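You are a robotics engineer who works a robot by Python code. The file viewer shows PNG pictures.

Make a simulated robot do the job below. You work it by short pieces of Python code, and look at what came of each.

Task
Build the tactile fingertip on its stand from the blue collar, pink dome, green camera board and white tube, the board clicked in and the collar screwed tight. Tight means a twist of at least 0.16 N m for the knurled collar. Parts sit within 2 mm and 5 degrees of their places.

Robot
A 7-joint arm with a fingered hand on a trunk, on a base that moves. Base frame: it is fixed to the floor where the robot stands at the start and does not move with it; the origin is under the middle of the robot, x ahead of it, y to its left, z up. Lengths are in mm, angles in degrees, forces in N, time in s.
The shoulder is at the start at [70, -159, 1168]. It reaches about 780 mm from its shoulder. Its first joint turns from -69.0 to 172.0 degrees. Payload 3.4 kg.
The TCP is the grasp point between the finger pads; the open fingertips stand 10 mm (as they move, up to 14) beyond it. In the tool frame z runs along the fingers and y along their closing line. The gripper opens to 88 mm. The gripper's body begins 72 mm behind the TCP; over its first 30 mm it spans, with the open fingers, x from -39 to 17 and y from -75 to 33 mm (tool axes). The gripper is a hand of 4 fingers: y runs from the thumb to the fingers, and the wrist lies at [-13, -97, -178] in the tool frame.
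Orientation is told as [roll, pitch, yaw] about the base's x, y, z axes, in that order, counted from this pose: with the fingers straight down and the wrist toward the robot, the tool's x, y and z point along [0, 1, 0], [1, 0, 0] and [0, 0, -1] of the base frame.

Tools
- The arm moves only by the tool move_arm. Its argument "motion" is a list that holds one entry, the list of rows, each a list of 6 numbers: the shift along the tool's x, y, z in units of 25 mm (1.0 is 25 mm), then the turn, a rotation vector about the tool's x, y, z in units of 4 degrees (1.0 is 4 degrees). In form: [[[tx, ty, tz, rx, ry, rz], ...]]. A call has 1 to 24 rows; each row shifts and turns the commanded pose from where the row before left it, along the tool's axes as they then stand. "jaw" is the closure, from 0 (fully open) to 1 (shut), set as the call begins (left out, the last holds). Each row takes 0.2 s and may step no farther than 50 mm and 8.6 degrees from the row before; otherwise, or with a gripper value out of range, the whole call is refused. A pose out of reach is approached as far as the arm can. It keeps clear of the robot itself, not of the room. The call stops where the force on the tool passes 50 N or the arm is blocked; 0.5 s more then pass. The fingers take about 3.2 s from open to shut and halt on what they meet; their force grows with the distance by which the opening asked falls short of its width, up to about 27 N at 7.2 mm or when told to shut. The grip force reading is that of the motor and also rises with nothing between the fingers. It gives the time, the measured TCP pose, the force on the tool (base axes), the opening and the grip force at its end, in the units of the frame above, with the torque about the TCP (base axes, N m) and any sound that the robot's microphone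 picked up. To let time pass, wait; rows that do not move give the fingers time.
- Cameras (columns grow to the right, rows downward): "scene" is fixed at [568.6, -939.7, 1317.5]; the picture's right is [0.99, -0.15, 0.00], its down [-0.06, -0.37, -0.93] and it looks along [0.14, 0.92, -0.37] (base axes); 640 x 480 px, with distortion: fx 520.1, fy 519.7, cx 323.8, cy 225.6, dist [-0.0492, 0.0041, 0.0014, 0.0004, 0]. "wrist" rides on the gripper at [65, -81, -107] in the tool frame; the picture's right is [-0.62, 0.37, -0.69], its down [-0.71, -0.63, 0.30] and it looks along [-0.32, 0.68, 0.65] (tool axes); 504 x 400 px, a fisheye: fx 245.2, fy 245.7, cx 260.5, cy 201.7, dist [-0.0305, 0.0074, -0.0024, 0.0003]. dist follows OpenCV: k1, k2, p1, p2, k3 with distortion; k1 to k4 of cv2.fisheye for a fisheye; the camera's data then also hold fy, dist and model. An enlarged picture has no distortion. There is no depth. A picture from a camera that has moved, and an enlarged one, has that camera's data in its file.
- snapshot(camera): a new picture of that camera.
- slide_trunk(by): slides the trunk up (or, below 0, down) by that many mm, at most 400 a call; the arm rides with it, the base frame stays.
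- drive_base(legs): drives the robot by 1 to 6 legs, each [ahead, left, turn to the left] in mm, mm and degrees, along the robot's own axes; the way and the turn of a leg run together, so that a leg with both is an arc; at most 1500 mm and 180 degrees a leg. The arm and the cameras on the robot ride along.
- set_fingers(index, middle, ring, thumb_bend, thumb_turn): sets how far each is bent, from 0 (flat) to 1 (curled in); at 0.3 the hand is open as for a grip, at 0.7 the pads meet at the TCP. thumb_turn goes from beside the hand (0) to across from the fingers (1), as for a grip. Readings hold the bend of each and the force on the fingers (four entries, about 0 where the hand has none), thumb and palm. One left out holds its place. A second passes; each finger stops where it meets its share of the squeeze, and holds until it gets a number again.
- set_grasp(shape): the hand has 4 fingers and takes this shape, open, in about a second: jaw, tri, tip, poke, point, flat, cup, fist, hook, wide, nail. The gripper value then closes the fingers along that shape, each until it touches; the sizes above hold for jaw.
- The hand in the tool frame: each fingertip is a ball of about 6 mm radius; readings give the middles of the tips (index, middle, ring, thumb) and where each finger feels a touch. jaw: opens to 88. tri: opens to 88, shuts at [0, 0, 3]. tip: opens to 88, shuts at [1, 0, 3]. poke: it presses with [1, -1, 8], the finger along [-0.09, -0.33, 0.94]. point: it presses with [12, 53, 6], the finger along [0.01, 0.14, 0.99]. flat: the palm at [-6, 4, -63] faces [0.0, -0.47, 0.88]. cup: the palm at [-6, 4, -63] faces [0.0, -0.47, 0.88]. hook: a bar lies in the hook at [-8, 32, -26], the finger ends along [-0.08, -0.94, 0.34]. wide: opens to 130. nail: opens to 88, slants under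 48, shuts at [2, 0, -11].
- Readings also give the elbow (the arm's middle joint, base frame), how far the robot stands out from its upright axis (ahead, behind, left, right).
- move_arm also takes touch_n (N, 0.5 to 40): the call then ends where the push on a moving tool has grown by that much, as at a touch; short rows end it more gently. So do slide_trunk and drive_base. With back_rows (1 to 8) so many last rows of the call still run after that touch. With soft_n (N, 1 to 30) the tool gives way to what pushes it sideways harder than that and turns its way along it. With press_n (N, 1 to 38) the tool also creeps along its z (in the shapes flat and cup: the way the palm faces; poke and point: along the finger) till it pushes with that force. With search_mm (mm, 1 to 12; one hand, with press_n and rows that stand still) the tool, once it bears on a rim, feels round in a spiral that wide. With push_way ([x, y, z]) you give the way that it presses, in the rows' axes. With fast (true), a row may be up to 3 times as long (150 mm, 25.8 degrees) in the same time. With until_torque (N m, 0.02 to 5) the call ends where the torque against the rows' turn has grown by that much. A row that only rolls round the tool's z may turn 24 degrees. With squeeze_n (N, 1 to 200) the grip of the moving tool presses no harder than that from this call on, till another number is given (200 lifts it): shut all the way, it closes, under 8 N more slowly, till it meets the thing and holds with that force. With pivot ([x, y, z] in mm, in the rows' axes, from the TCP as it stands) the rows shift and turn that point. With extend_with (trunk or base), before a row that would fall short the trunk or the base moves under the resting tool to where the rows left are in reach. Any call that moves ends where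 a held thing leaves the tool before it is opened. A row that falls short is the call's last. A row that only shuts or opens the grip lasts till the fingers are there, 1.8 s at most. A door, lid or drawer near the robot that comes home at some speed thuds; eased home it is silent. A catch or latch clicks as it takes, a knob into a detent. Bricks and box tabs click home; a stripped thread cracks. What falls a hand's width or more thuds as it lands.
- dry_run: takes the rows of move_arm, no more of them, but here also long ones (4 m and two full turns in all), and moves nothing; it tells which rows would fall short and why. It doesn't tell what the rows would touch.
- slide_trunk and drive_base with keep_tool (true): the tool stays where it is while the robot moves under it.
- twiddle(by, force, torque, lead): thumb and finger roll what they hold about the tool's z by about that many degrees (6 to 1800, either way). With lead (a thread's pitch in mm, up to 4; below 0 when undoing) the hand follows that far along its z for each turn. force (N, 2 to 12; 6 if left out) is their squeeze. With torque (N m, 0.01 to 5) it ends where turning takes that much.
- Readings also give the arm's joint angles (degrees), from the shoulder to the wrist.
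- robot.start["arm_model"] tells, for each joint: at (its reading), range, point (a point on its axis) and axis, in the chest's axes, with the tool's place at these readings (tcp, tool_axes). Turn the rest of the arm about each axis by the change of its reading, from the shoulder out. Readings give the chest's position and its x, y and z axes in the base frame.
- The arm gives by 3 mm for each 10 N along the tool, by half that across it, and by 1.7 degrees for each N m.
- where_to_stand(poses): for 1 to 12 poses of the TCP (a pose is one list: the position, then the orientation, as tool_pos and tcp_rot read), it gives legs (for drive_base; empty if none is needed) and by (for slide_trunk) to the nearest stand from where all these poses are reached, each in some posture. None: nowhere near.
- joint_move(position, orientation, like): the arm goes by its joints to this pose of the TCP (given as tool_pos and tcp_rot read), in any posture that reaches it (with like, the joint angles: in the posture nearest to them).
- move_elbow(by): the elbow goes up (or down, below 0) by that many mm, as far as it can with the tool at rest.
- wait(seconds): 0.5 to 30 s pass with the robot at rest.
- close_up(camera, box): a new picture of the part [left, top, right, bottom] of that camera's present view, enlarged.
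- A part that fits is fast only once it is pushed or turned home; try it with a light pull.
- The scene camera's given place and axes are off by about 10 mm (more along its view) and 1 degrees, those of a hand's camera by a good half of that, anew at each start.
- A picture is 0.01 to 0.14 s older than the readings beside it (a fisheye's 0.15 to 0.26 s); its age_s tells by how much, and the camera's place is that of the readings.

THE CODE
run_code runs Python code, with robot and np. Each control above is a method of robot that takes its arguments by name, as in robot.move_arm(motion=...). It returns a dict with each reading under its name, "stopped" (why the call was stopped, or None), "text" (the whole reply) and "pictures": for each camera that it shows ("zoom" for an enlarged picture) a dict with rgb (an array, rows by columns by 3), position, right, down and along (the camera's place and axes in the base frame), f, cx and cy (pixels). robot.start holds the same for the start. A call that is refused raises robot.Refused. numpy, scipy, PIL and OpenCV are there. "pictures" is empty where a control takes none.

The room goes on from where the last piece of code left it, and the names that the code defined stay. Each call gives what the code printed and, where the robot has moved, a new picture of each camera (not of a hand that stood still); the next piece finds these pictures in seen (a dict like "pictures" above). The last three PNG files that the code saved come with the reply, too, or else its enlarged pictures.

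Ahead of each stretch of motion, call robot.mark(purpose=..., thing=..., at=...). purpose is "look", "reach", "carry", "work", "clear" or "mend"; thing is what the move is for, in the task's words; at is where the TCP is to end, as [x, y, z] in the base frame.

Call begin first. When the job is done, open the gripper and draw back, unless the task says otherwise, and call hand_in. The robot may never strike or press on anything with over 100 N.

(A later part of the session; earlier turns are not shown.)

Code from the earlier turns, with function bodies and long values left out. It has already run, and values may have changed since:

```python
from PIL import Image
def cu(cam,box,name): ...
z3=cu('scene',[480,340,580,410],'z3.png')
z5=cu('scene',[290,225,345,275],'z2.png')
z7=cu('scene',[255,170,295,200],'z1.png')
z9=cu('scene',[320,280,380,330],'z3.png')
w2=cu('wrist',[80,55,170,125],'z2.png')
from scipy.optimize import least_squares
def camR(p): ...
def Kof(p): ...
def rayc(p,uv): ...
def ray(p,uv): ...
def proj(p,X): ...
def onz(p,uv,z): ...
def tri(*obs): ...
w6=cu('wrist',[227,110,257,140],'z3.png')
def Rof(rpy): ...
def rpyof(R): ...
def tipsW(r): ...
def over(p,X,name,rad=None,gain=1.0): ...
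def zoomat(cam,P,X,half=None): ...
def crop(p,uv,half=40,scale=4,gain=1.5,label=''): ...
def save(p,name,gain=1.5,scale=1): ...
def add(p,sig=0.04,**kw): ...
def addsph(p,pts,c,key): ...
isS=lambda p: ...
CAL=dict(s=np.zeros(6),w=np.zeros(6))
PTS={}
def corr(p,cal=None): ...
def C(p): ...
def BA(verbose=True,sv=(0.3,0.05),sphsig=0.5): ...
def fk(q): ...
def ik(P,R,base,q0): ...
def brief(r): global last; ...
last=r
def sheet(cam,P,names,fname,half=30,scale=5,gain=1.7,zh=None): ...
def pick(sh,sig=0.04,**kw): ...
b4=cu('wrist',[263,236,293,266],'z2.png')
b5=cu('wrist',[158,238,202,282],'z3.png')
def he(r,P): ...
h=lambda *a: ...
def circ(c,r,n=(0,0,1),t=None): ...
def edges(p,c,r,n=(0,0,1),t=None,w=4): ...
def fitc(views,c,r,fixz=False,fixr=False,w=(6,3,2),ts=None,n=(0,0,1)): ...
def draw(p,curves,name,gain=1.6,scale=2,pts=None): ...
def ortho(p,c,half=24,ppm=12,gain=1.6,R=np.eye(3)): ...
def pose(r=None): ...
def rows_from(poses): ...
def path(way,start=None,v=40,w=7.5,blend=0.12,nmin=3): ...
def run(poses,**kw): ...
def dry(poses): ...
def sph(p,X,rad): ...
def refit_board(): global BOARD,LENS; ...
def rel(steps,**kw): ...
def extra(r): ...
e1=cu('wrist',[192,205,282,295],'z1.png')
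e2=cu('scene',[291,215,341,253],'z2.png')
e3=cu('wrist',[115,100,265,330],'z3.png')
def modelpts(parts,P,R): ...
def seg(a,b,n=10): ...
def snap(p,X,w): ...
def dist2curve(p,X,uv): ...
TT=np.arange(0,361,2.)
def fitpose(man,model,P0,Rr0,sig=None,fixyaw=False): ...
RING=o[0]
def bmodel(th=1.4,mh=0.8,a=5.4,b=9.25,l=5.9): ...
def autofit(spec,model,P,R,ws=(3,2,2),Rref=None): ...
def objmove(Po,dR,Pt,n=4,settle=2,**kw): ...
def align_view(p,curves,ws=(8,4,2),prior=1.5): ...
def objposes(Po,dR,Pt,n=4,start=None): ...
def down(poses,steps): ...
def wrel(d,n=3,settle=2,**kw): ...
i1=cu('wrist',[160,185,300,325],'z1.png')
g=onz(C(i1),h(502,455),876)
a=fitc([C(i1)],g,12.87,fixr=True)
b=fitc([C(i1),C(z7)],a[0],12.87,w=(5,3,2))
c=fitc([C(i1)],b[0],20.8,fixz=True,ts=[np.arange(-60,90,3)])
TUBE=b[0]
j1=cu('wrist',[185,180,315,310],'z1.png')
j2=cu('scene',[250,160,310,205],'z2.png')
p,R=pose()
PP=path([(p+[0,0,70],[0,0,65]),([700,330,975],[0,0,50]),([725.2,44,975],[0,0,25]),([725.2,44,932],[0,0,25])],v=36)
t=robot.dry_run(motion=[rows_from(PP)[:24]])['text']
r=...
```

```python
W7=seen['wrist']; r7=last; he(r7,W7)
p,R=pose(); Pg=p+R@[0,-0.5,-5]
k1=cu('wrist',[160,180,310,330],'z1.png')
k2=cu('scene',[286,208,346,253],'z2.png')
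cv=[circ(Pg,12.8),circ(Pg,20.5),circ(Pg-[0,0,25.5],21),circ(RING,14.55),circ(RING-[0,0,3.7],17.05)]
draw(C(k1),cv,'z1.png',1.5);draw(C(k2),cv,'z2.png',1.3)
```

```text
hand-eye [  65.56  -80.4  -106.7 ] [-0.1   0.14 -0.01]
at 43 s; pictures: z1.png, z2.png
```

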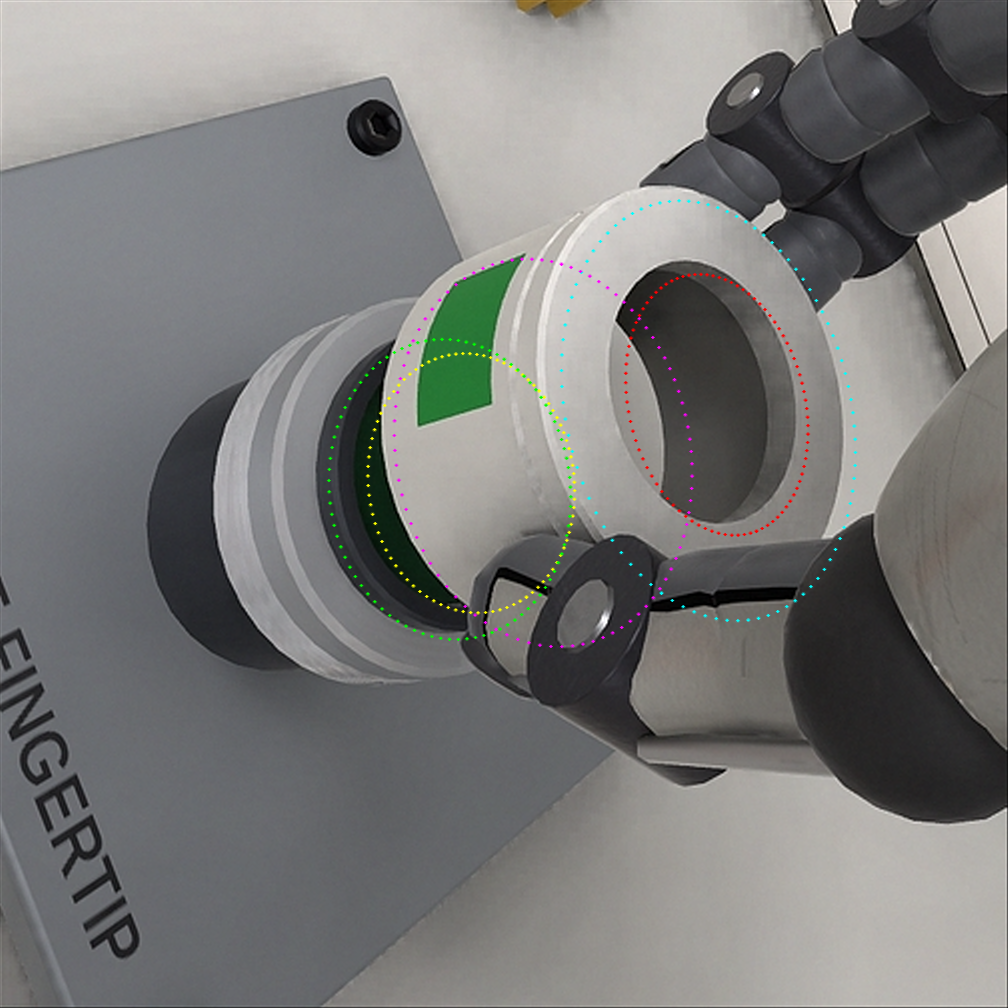

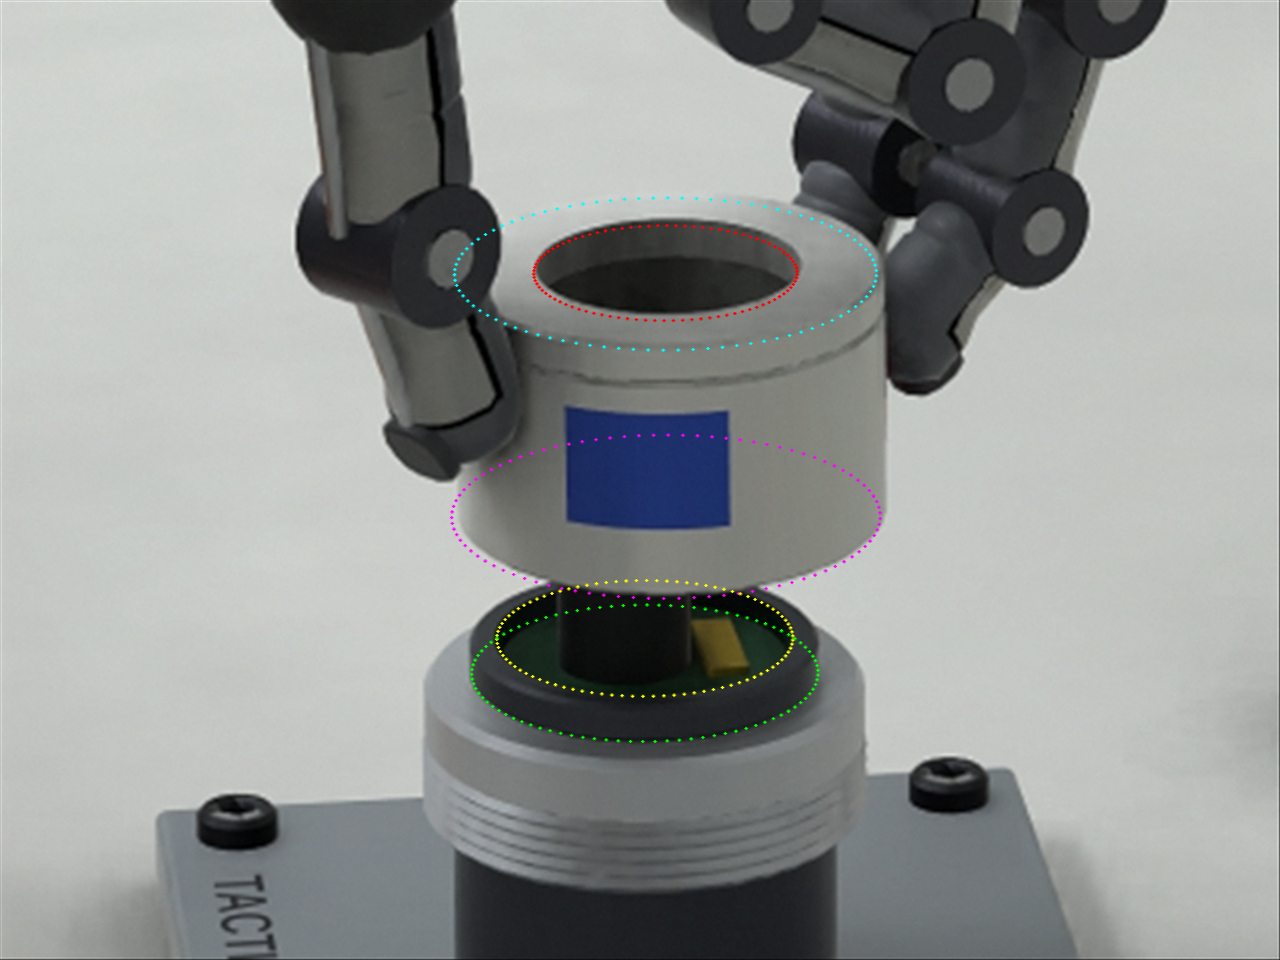

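```python
def azim(p,X):
    d=C(p)['position']-X; return int(np.degrees(np.arctan2(d[1],d[0])))//2*2
def pre_align(p,obs,prior=1.5):
    key=tuple(p['position'])
    def f(x):
        CAL['v'][key]=np.r_[x,0,0,0];q=C(p)
        return np.r_[np.concatenate([(proj(q,X)[0]-np.array(uv)) for X,uv in obs]),x/prior]
    s=least_squares(f,np.zeros(3));f(s.x);print('pre',s.x)
pre_align(k1,[(PTS['sFR'],h(380,125))])
aw,as_=azim(k1,RING),azim(k2,RING)
# stand circles from earlier views
print(fitc([C(e1),C(e2)],RING-[0,0,3.7],17.05,ts=[np.arange(40,170,3),np.arange(200,330,3)]))
align_view(k1,[circ(RING-[0,0,3.7],17.05,t=np.arange(aw-50,aw+70,3))],ws=(4,2))
tm=dict(hole=circ([0,0,25.5],12.8,t=TT),top=circ([0,0,25.5],20.5,t=TT),bot=circ([0,0,0.3],20.9,t=TT))
spec=[(k1,'hole',(aw-90,aw+90)),(k1,'hole',(aw+100,aw+260)),(k1,'bot',(aw-30,aw+50)),(k2,'hole',(as_-90,as_+90)),(k2,'hole',(as_+100,as_+260)),(k2,'bot',(as_-70,as_+80))]
Pt,Rt=autofit(spec,tm,Pg+[0.2,0,-25],np.eye(3),ws=(7,4,3,2),Rref=np.eye(3));print('rel',Pt-RING)
cv=[Pt+x[::2]@Rt.T for x in tm.values()]+[circ(RING,14.55),circ(RING-[0,0,3.7],17.05)]
draw(C(k1),cv,'z1.png',1.5,1.5);draw(C(k2),cv,'z2.png',1.3,1.5)
```

```text
pre [ 0.9  -1.11  0.6 ]
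(array([725.29,  43.78, 894.15]), 16.96, 0.07)
view shift [ 0.76 -1.31  0.49] med 0.06
pose [727.73  45.45 910.66   0.14  -0.52   0.13] sd [ 0.17  0.17  0.06  0.39  0.38 20.31] rms 1.64
pose [727.74  45.44 910.66   0.06  -0.6    6.11] sd [ 0.13  0.13  0.05  0.28  0.27 12.83] rms 1.25
pose [727.75  45.42 910.65  -0.17  -0.64  42.06] sd [ 0.12  0.12  0.05  0.3   0.3  11.59] rms 1.24
pose [727.74  45.39 910.72  -0.01  -0.9   -2.02] sd [0.08 0.06 0.03 0.19 0.15 7.88] rms 0.75
rel [ 2.52  1.51 12.76]
at 43 s; pictures: z1.png, z2.png
```

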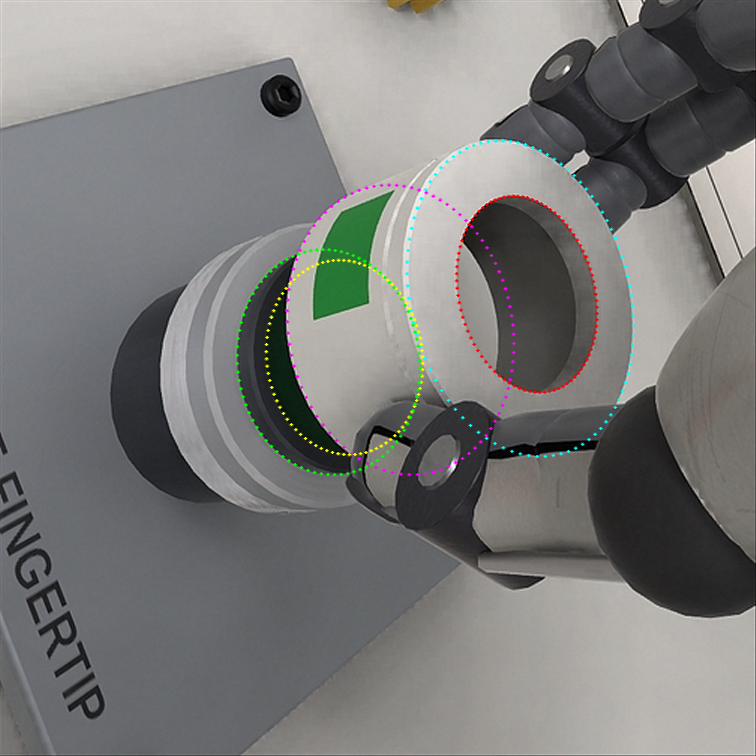

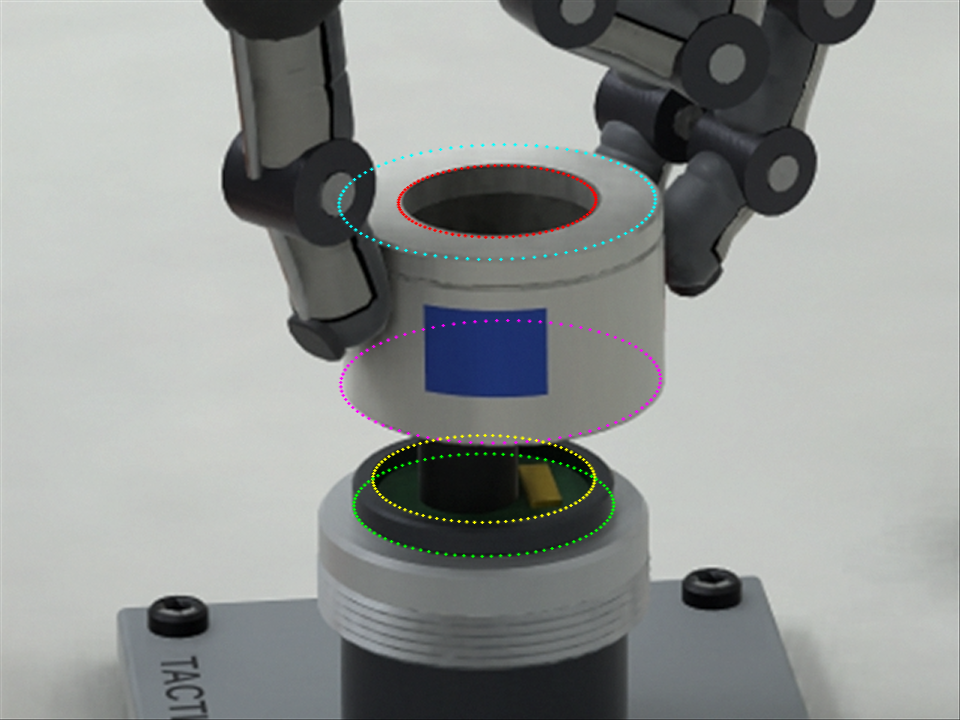

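```python
r=objmove(Pt+[0.2,0,0],[0,0.7,0],[725.25,43.85,900.5],n=4,settle=2)
def autofit(spec,model,P,R,ws=(3,2,2),Rref=None,fixyaw=True):
    Rref=np.eye(3) if Rref is None else Rref
    import io,contextlib
    for w in ws:
        mm=[]
        for p,k,sl in spec:
            X=P+(model[k] if sl is None else model[k][(np.arange(sl[0],sl[1],4)%360)//2])@R.T
            uv,_,ok=snap(C(p),X,w)
            if ok.sum(): mm.append((p,k,uv[ok]*2))
        buf=io.StringIO()
        with contextlib.redirect_stdout(buf): P,R=fitpose(mm,model,P,Rref,fixyaw=fixyaw)
    print(buf.getvalue().strip())
    return P,R
k1=cu('wrist',[160,180,310,330],'z1.png')
k2=cu('scene',[286,208,346,253],'z2.png')
Pg=np.array([725.25,43.85,900.5])
cv=[Pg+x[::2] for x in tm.values()]+[circ(RING-[0,0,3.7],17.05)]
draw(C(k1),cv,'z1.png',1.5,2,pts=[PTS['sFR']]);draw(C(k2),cv,'z2.png',1.3,2)
```

```text
{'stopped': None, 'clock': 44.7, 'tool_pos': [725.7, 44.5, 924.2], 'tcp_rot': [0.2, 0.2, 25.0], 'ft_force': [0.0, 0.5, -0.5], 'torque': [-0.03, 0.01, 0.02], 'finger_gap': 33.3, 'finger_force': 9.4, 'joint angles': [144.8, 44.0, -3.2, 109.4, -0.6, -5.9, -62.1], 'robot x, y, heading': [238.1, 316.4, -0.4], 'chest position': [240.7, 311.8, 1168.3]}
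at 45 s; pictures: scene, wrist, z1.png, z2.png
```

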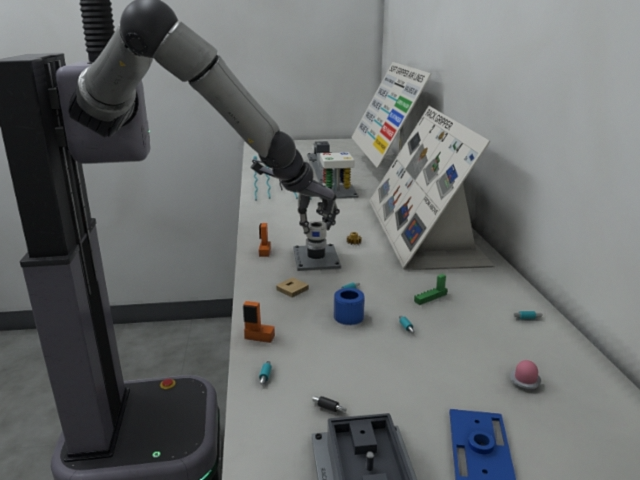

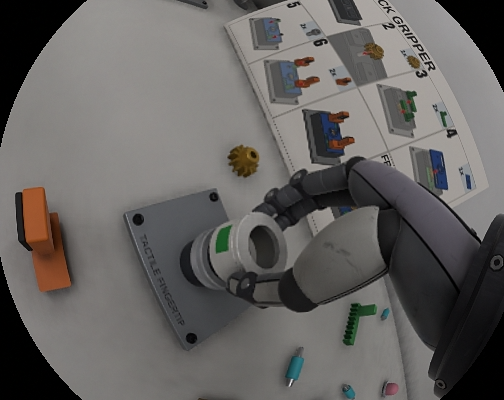

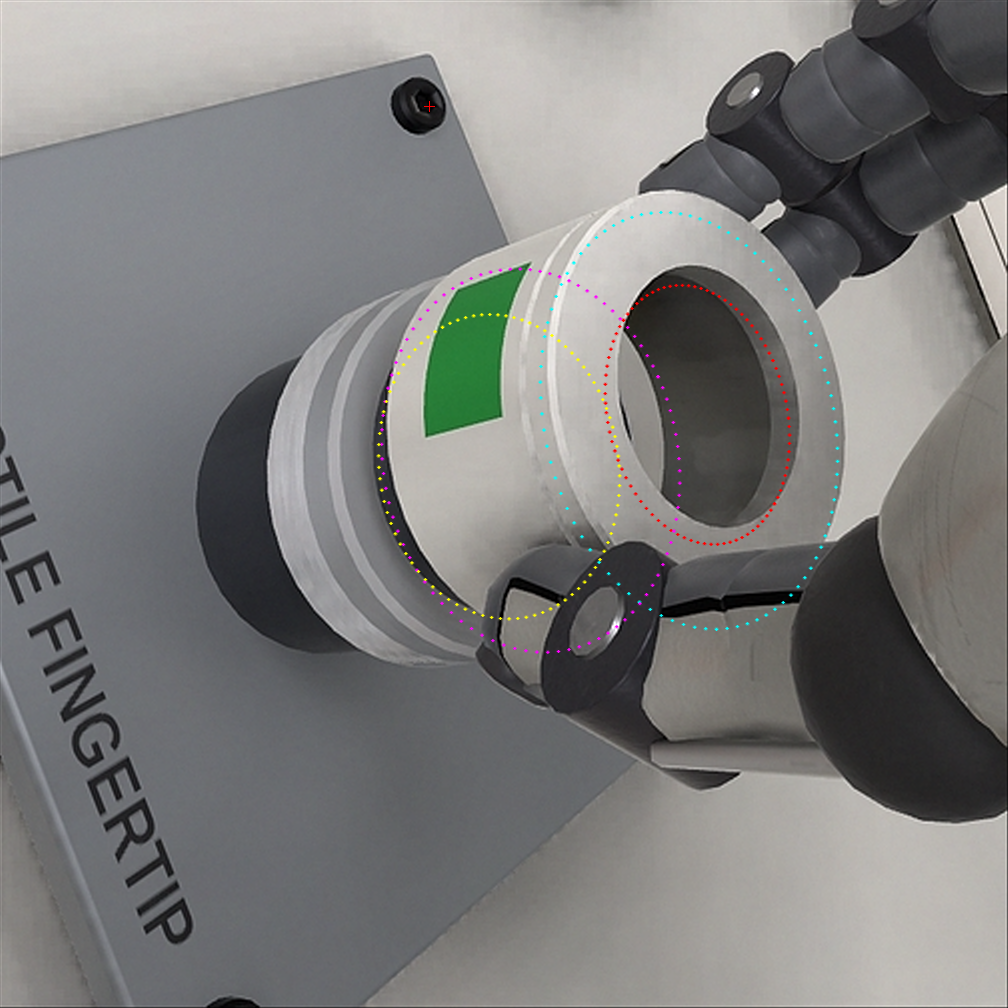

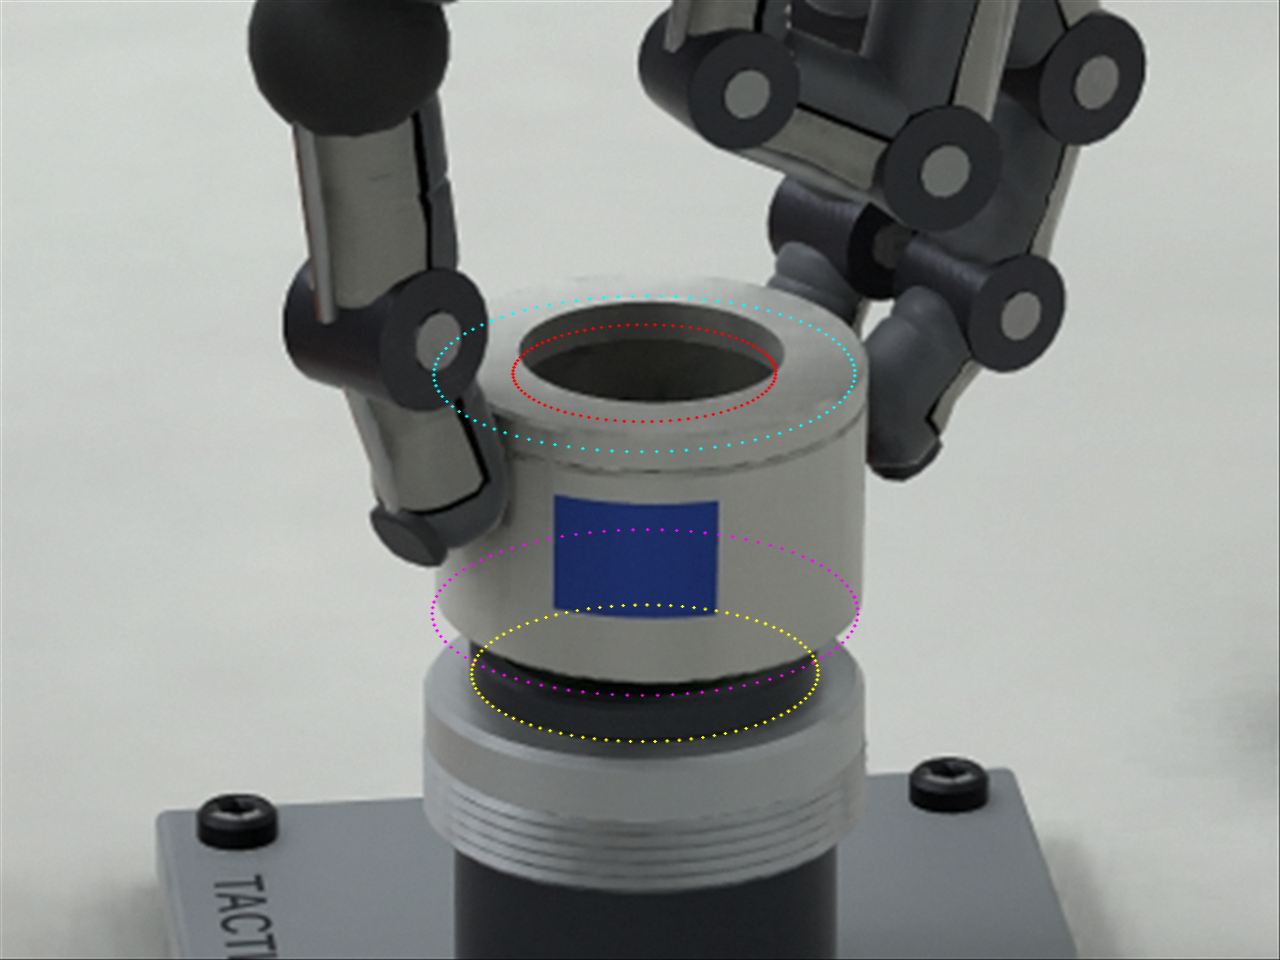

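```python
AX=np.array([725.27,43.83,0])
print('col bottom',fitc([C(z5),C(e3)],AX+[0,0,858],18.5,ts=[np.arange(200,330,3),np.arange(60,150,3)]))
print('thread bottom',fitc([C(z5),C(e1)],AX+[0,0,881.5],21.5,ts=[np.arange(215,310,3),np.arange(70,150,3)]))
k1=cu('wrist',[160,180,310,330],'z1.png')
k2=cu('scene',[286,208,346,253],'z2.png')
print(k1['position'])
pre_align(k1,[(PTS['sFR'],h(424,103))])
align_view(k1,[circ(RING-[0,0,3.7],17.05,t=np.arange(aw-25,aw+45,3))],ws=(3,2))
spec=[(k1,'hole',(aw-90,aw+90)),(k1,'hole',(aw+100,aw+260)),(k1,'bot',(aw-20,aw+40)),(k2,'hole',(as_-90,as_+90)),(k2,'hole',(as_+100,as_+260)),(k2,'bot',(as_-70,as_+80))]
Pt,Rt=autofit(spec,tm,Pg+[0.5,0.7,1.6],np.eye(3),ws=(7,4,3,2));print('rel',Pt-RING)
cv=[Pt+x[::2]@Rt.T for x in tm.values()]+[circ(RING-[0,0,3.7],17.05)]
draw(C(k1),cv,'z1.png',1.5,1.5,pts=[PTS['sFR']]);draw(C(k2),cv,'z2.png',1.3,1.5)
```

```text
col bottom (array([725.23,  43.93, 858.16]), 18.91, 0.08)
thread bottom (array([725.21,  43.92, 880.64]), 21.64, 0.034)
[ 626.1   69.8 1030.8]
pre [ 0.41 -0.76  0.26]
view shift [ 0.21 -0.81  0.15] med 0.02
pose [725.81  44.73 902.44   0.88   0.55  -0.01] sd [0.03 0.03 0.01 0.06 0.06 0.05] rms 0.45
rel [0.58 0.86 4.49]
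at 45 s; pictures: z1.png, z2.png
```

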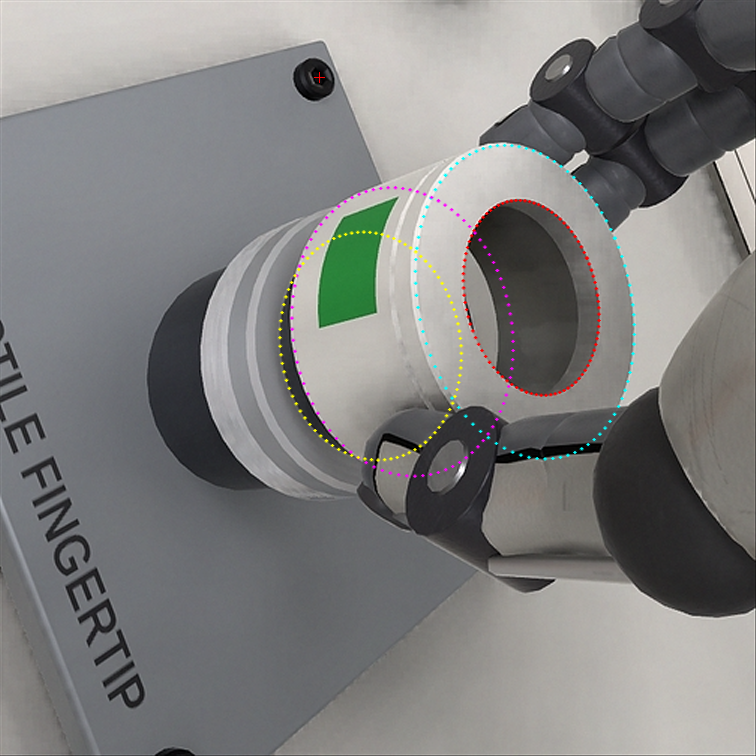

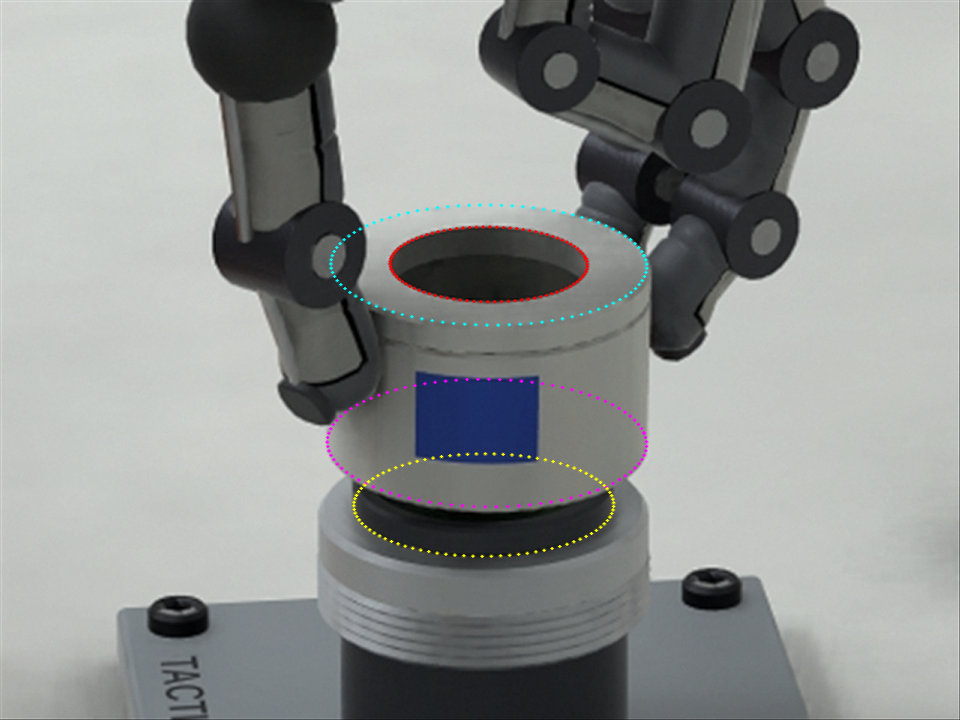

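```python
PP=down(objposes(Pt,[-0.3,-0.4,0],Pt+[-0.55,-0.65,-2.5],n=2),[1.0]*9)
r=run(PP,touch_n=3); extra(r)
tm=dict(hole=circ([0,0,26],12.8,t=TT),top=circ([0,0,26],20.5,t=TT),bot=circ([0,0,0.3],20.9,t=TT))
k1=cu('wrist',[160,180,310,330],'z1.png');save(k1,'z1.png',1.5,1.5)
k2=cu('scene',[286,208,346,253],'z2.png')
draw(C(k2),[AX+[0,0,894.1]+x[::2] for x in tm.values()],'z2.png',1.3,2)
```

```text
{'stopped': "stopped in row 11: the force on the tool changed by as much as was asked; the commanded pose now lies on the row's line, as far along as the tool got", 'clock': 47.3, 'tool_pos': [725.0, 42.6, 913.7], 'tcp_rot': [0.0, 0.6, 25.1], 'ft_force': [0.2, -0.1, 0.5], 'torque': [0.03, -0.03, 0.01], 'finger_gap': 34.3, 'finger_force': 9.2, 'joint angles': [143.3, 44.4, -2.7, 109.1, -1.0, -5.0, -62.5], 'robot x, y, heading': [238.1, 316.4, -0.4], 'chest position': [240.6, 311.9, 1168.3]}
bend: [0.54, 0.54, 1.0, 0.54, 1.0]
finger forces: [4.4, 4.4, 0.0, 0.1, 8.5, 0.0]
fingertips: [[7.4, 22.5, 3.6], [-6.9, 22.5, 3.7], [-21.0, -4.1, -55.1], [0.9, -25.3, 1.6]]
touch: [[6.0, 19.9, 3.1], [-5.9, 19.0, 4.3], -, [1.3, -20.7, 2.2]]
joints allow a turn about the tool's z of: [360.0, -160.0]
stopped in row 11: the force on the tool changed by as much as was asked; the commanded pose now lies on the row's line, as far along as the tool got
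at 47 s; pictures: scene, wrist, z1.png, z2.png
```

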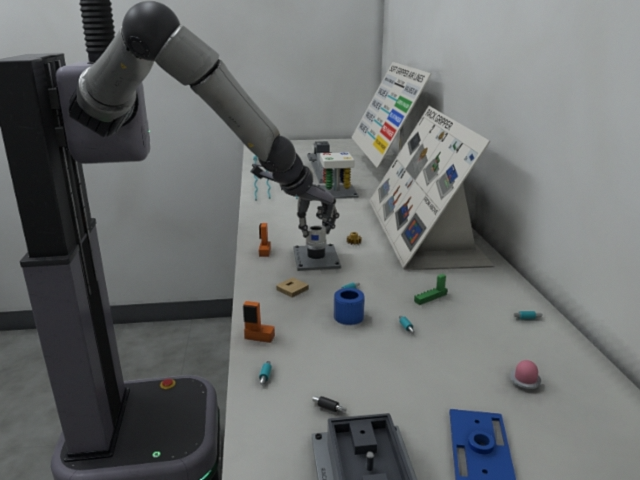

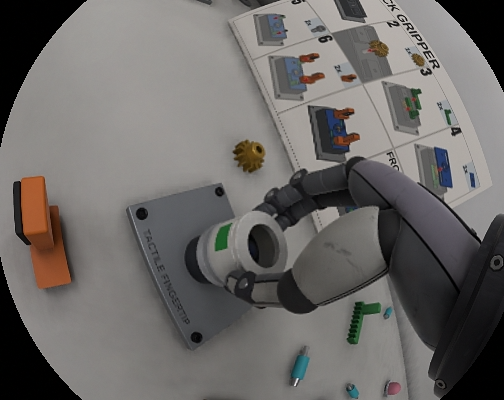

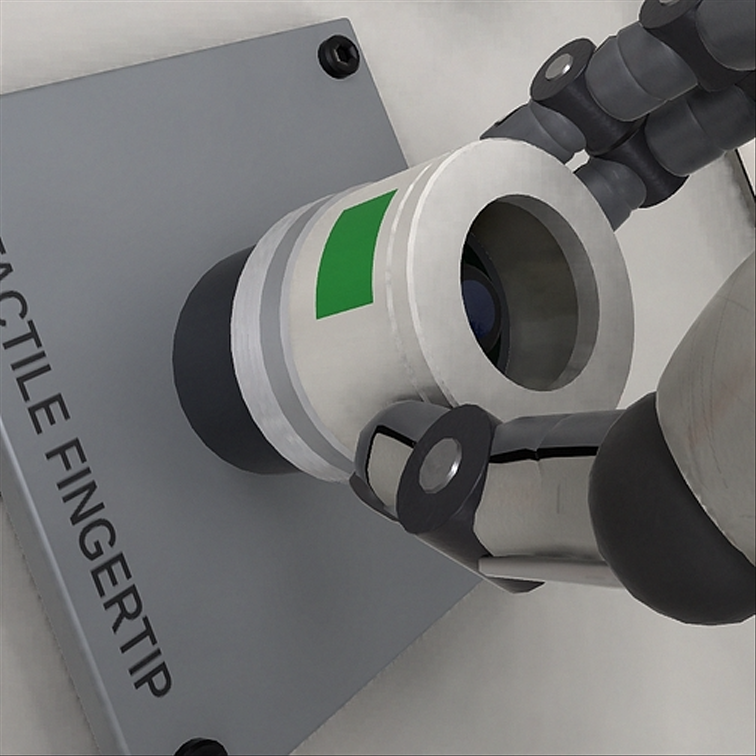

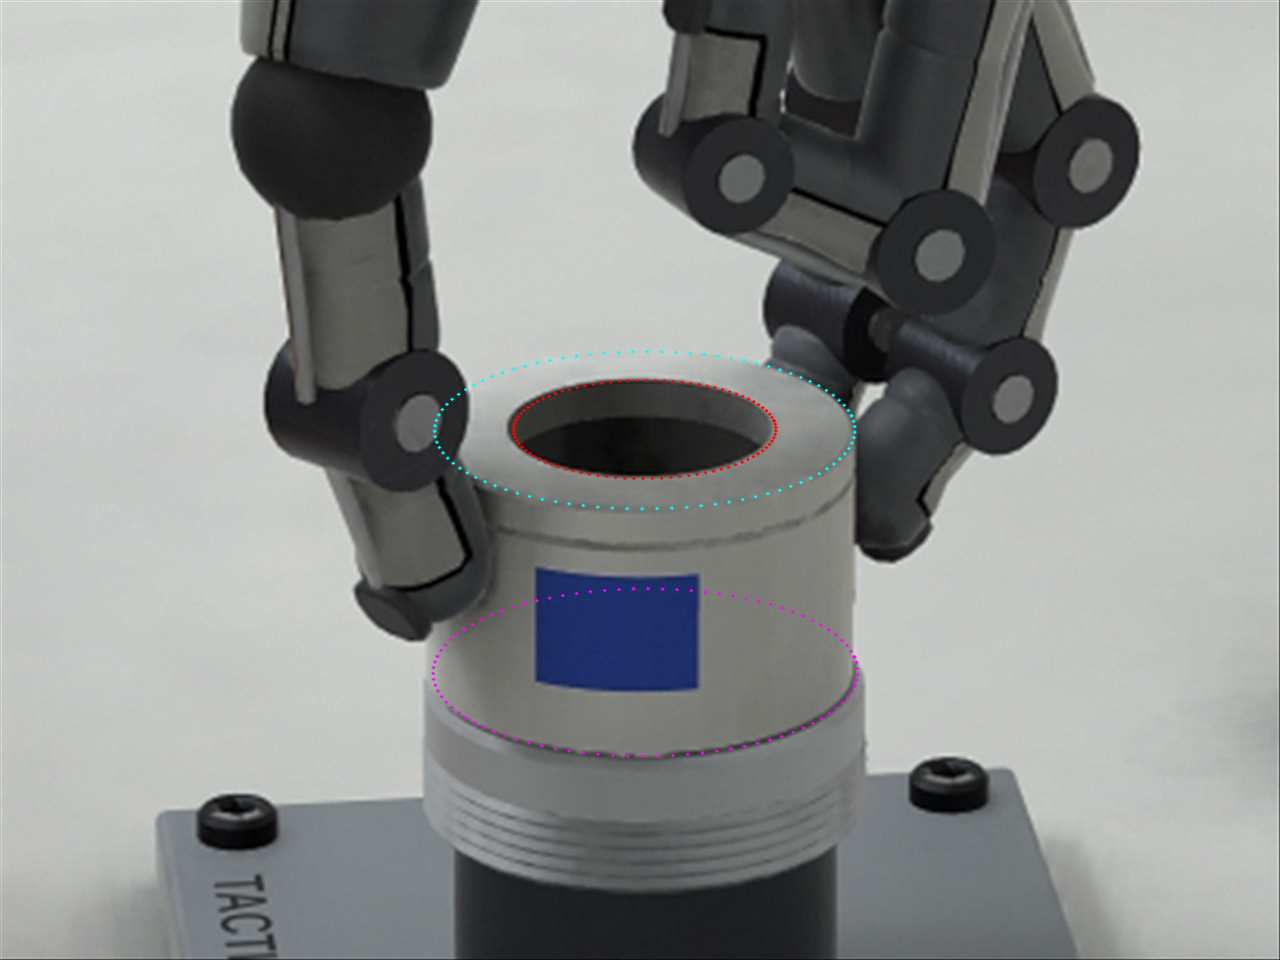

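```python
Vd=[C(z3),C(w6),C(b4)]
D0=tri((C(z3),(298,215)),(C(w6),(261,250)),(C(b4),(267,244)));print(D0)
g=np.r_[D0[0][:2],857]
o=fitc(Vd,g,19,ts=[np.arange(150,340,3),np.arange(110,250,3),np.arange(60,220,3)],w=(6,3,2));print('flange',o)
DOME=o[0]
ims=[]
for p,(x0,y0) in zip(Vd,[(170,120),(130,140),(130,130)]):
    im=draw(p,[circ(DOME,o[1]),circ(DOME,14)]+sph(p,D0[0],14),None,1.4,2);ims.append(im[2*y0:2*y0+480,2*x0:2*x0+480])
Image.fromarray(np.hstack(ims)).save('z1.png')
Vc=[C(z9),C(w2),C(b5)]
o=fitc(Vc,PTS['collar'],15.5);print('collar hole',o);COL=o[0]
ims=[]
for p,(x0,y0) in zip([Vc[0],Vc[2]],[(130,60),(80,50)]):
    im=draw(p,[circ(COL,o[1]),circ(COL,25),circ(np.r_[COL[:2],850.5],25.8)],None,1.8,2);ims.append(im[2*y0:2*y0+780,2*x0:2*x0+740])
Image.fromarray(np.hstack(ims)).save('z2.png')
for base in ([270,-60,1168,0],[280,-120,1168,0],[280,-60,1100,0],[280,-60,1168,10]):
    print(base)
    for P,y in (([950,-412,868],-20),([950,-412,868],0),([725,44,940],10),([725,44,940],40),([725,44,930],90),([725,44,930],130),([725,44,930],-40),([742,-197,880],60),([742,-197,880],100)):
        q,e,el=ik(P,Rof([0,0,y]),np.array(base,float),np.array([130,30,10,100,0,0,-60.]))
        print('  ',P,y,q.round(0),round(e,1),el.round(0))
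```

```text
(array([ 949.07, -412.06,  870.99]), [0.61, 0.58, 0.41])
flange (array([ 948.85, -411.48,  856.3 ]), 20.36, 0.1)
collar hole (array([ 742.34, -196.84,  893.56]), 15.72, 0.024)
[270, -60, 1168, 0]
   [950, -412, 868] -20 [ 97.  26.  18.  40. -40. -23.  21.] 0.0 [ 597. -331. 1173.]
   [950, -412, 868] 0 [ 91.  30.  29.  30. -16. -30. -26.] 0.0 [ 590. -344. 1149.]
   [725, 44, 940] 10 [108.  12.  64. 110.  59.  64. -80.] 0.0 [ 609. -251. 1241.]
   [725, 44, 940] 40 [ 112.   18.   57.  110.   62.   38. -109.] 0.0 [ 599. -278. 1259.]
   [725, 44, 930] 90 [105.  20.  60.  93. -51. -33. -41.] 0.0 [ 606. -289. 1224.]
   [725, 44, 930] 130 [ 96.  11.  68.  70. -38. -66. -87.] 0.0 [ 619. -242. 1187.]
   [725, 44, 930] -40 [108.  -6.  62.  91.  81.  87. -44.] 0.0 [ 607. -164. 1239.]
   [742, -197, 880] 60 [112.  56.  42. 107. -62. -24. -35.] 0.1 [ 506. -440. 1211.]
   [742, -197, 880] 100 [101.  49.  53.  88. -38. -54. -89.] 0.0 [ 540. -414. 1190.]
[280, -120, 1168, 0]
   [950, -412, 868] -20 [105.  20.  10.  56. -54. -18.  46.] 0.0 [ 613. -366. 1211.]
   [950, -412, 868] 0 [102.  28.  23.  52. -31. -18.  -5.] 0.0 [ 601. -401. 1195.]
   [725, 44, 940] 10 [102.   2.  70. 101.  60.  70. -81.] 0.0 [ 626. -261. 1218.]
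   [725, 44, 940] 40 [ 105.   10.   67.  103.   62.   47. -110.] 0.0 [ 624. -297. 1229.]
   [725, 44, 930] 90 [ 98.  12.  69.  88. -63. -36. -28.] 0.0 [ 627. -309. 1199.]
   [725, 44, 930] 130 [ 92.   1.  74.  63. -43. -67. -82.] 0.0 [ 630. -256. 1171.]
   [725, 44, 930] -40 [101. -15.  68.  79.  78.  93. -46.] 0.1 [ 610. -177. 1208.]
   [742, -197, 880] 60 [116.  44.  36. 111. -72. -14. -14.] 0.1 [ 552. -459. 1240.]
   [742, -197, 880] 100 [101.  43.  54.  93. -40. -47. -81.] 0.0 [ 568. -453. 1194.]
[280, -60, 1100, 0]
   [950, -412, 868] -20 [111.  31.  21.  53. -55. -27.  31.] 0.0 [ 588. -354. 1162.]
   [950, -412, 868] 0 [108.  33.  21.  47. -22. -29. -19.] 0.0 [ 585. -363. 1149.]
   [725, 44, 940] 10 [117.  14.  69. 112.  70.  66. -85.] 0.0 [ 602. -260. 1217.]
   [725, 44, 940] 40 [ 129.   16.   54.  113. -100.  -33.   66.] 0.1 [ 575. -271. 1260.]
   [725, 44, 930] 90 [113.  22.  63.  97. -47. -38. -37.] 0.0 [ 602. -299. 1194.]
   [725, 44, 930] 130 [105.  12.  69.  75. -33. -69. -84.] 0.0 [ 622. -251. 1164.]
   [725, 44, 930] -40 [119.  -5.  65.  95.  91.  88. -47.] 0.0 [ 597. -169. 1225.]
   [742, -197, 880] 60 [107.  67.  62. 113. -74. -41. -24.] 0.0 [ 481. -465. 1127.]
   [742, -197, 880] 100 [111.  53.  54.  95. -39. -59. -82.] 0.0 [ 529. -428. 1151.]
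[280, -60, 1168, 10]
   [950, -412, 868] -20 [109.  30. -10.  58.   5. -11.  -6.] 0.0 [ 634. -304. 1218.]
   [950, -412, 868] 0 [104.  47.  20.  51. -20. -20. -24.] 0.0 [ 605. -365. 1191.]
   [725, 44, 940] 10 [114.  22.  56. 119.  58.  64. -72.] 0.0 [ 638. -239. 1265.]
   [725, 44, 940] 40 [ 116.   30.   52.  120.   56.   42. -102.] 0.0 [ 629. -281. 1264.]
   [725, 44, 930] 90 [111.  33.  53. 104. -55. -28. -35.] 0.0 [ 632. -292. 1241.]
   [725, 44, 930] 130 [101.  26.  62.  85. -37. -59. -85.] 0.0 [ 649. -256. 1207.]
   [725, 44, 930] -40 [115.   3.  54. 102.  86.  82. -36.] 0.0 [ 632. -147. 1271.]
   [742, -197, 880] 60 [117.  78.  39. 115. -78. -30. -27.] 0.1 [ 499. -455. 1183.]
   [742, -197, 880] 100 [101.  69.  56.  98. -48. -55. -84.] 0.0 [ 541. -430. 1176.]
at 47 s; pictures: z1.png, z2.png
```

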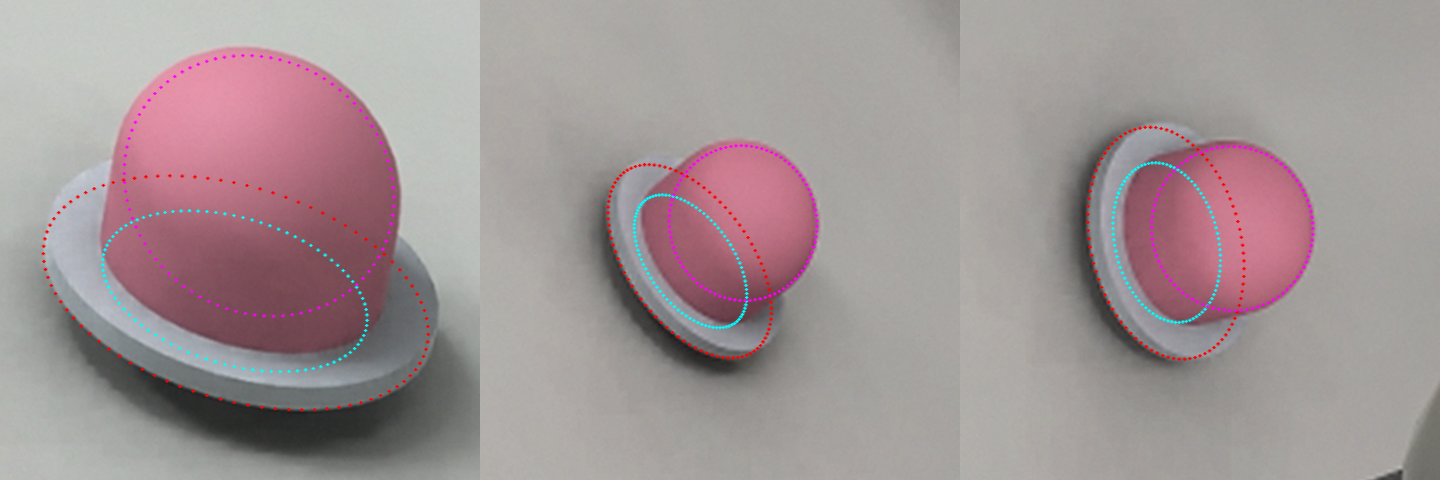

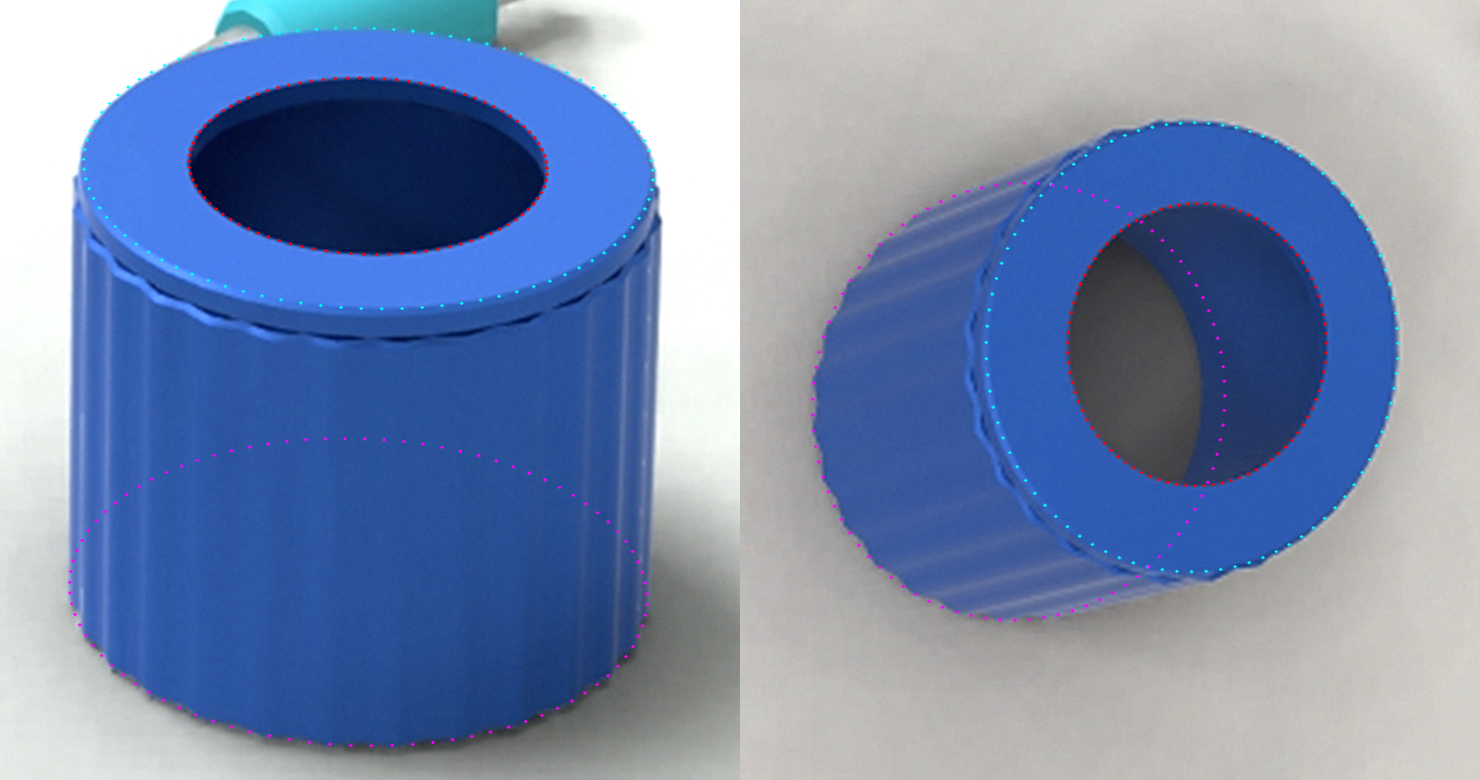

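```python
p,R=pose()
robot.mark(purpose='clear',thing='white tube',at=[float(p[0]),float(p[1]),985])
r=rel([[0,0,0]],jaw=0.38)
p,R=pose()
r=run(path([(p+[0,0,35],[0,0,25]),(p+[0,-10,72],[0,0,15])],v=25))
robot.mark(purpose='reach',thing='pink dome',at=[949,-411.5,871])
r=robot.drive_base(legs=[[40,-405,0]]); brief(r)
```

```text
{'stopped': None, 'clock': 48.6, 'tool_pos': [723.2, 43.4, 913.9], 'tcp_rot': [0.0, 0.5, 24.9], 'ft_force': [0.8, -0.1, 0.2], 'torque': [-0.02, -0.02, 0.0], 'finger_gap': 54.7, 'finger_force': 0.0, 'joint angles': [143.3, 44.6, -2.8, 109.1, -1.1, -4.9, -62.5], 'robot x, y, heading': [238.1, 316.4, -0.4], 'chest position': [240.7, 311.8, 1168.3]}
{'stopped': None, 'clock': 50.0, 'tool_pos': [723.5, 32.3, 985.9], 'tcp_rot': [-0.2, -0.2, 15.1], 'ft_force': [-0.2, -0.1, 0.4], 'torque': [-0.03, 0.01, -0.01], 'finger_gap': 54.7, 'finger_force': 0.1, 'joint angles': [157.3, 34.4, -11.2, 113.9, 5.2, -6.9, -53.0], 'robot x, y, heading': [238.1, 316.4, -0.4], 'chest position': [240.6, 311.8, 1168.3]}
{'stopped': None, 'clock': 52.7, 'tool_pos': [759.5, -380.3, 987.0], 'tcp_rot': [-0.3, -0.1, 15.1], 'ft_force': [0.0, -0.8, 0.0], 'torque': [-0.02, -0.02, 0.0], 'finger_gap': 54.7, 'finger_force': 0.1, 'joint angles': [157.3, 34.2, -11.1, 114.0, 5.3, -6.8, -52.9], 'robot x, y, heading': [280.4, -100.8, -0.6], 'chest position': [277.8, -99.0, 1168.2]}
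at 53 s; pictures: scene, wrist
```

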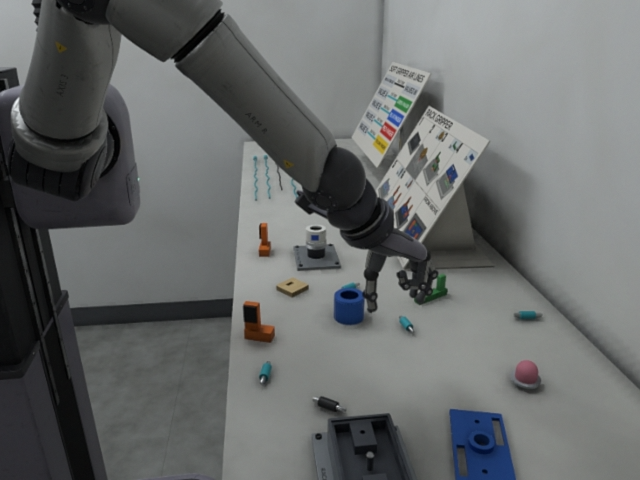

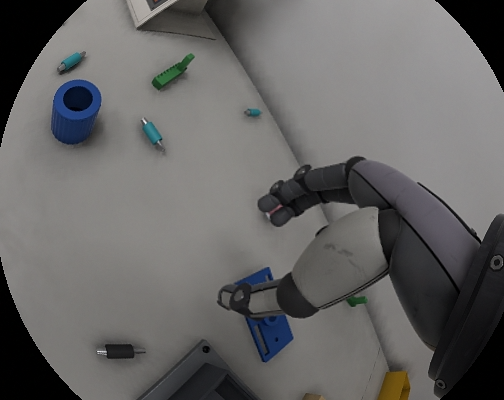

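```python
W8=seen['wrist']; r8=last; he(r8,W8)
l2=cu('scene',[291,215,341,253],'z2.png')
draw(C(l2),[AX+[0,0,894.1]+x[::2] for x in tm.values()],'z2.png',1.3,1.5)
print(fitc([C(l2)],AX+[0,0,920.1],12.8,fixz=True))
l1=zoomat('wrist',C(W8),DOME+[0,0,12],30); draw(C(l1),[circ(DOME,20.4)]+sph(C(l1),[949.1,-411.5,871],15),'z1.png',1.4,1)
PP=path([([949,-411.5,935],[0,0,-10]),([949,-411.5,903],[0,0,-10])],v=40); dry(PP)
dry(PP+path([([949,-411.5,870],[0,0,-10])],start=PP[-1])[1:])
```

```text
hand-eye [  66.03  -80.76 -106.49] [-0.14  0.15  0.2 ]
(array([724.63,  43.75, 920.1 ]), 12.92, 0.045)
9 rows
every row is in reach
fingertips at the last pose, as now bent (base frame): [[983.0, -412.0, 899.0], [982.0, -426.0, 898.0], [940.0, -432.0, 949.0], [916.0, -407.0, 900.0]]
13 rows
every row is in reach
fingertips at the last pose, as now bent (base frame): [[983.0, -412.0, 866.0], [982.0, -426.0, 865.0], [940.0, -432.0, 916.0], [916.0, -407.0, 867.0]]
at 53 s; pictures: scene, wrist, z2.png, z1.png
```

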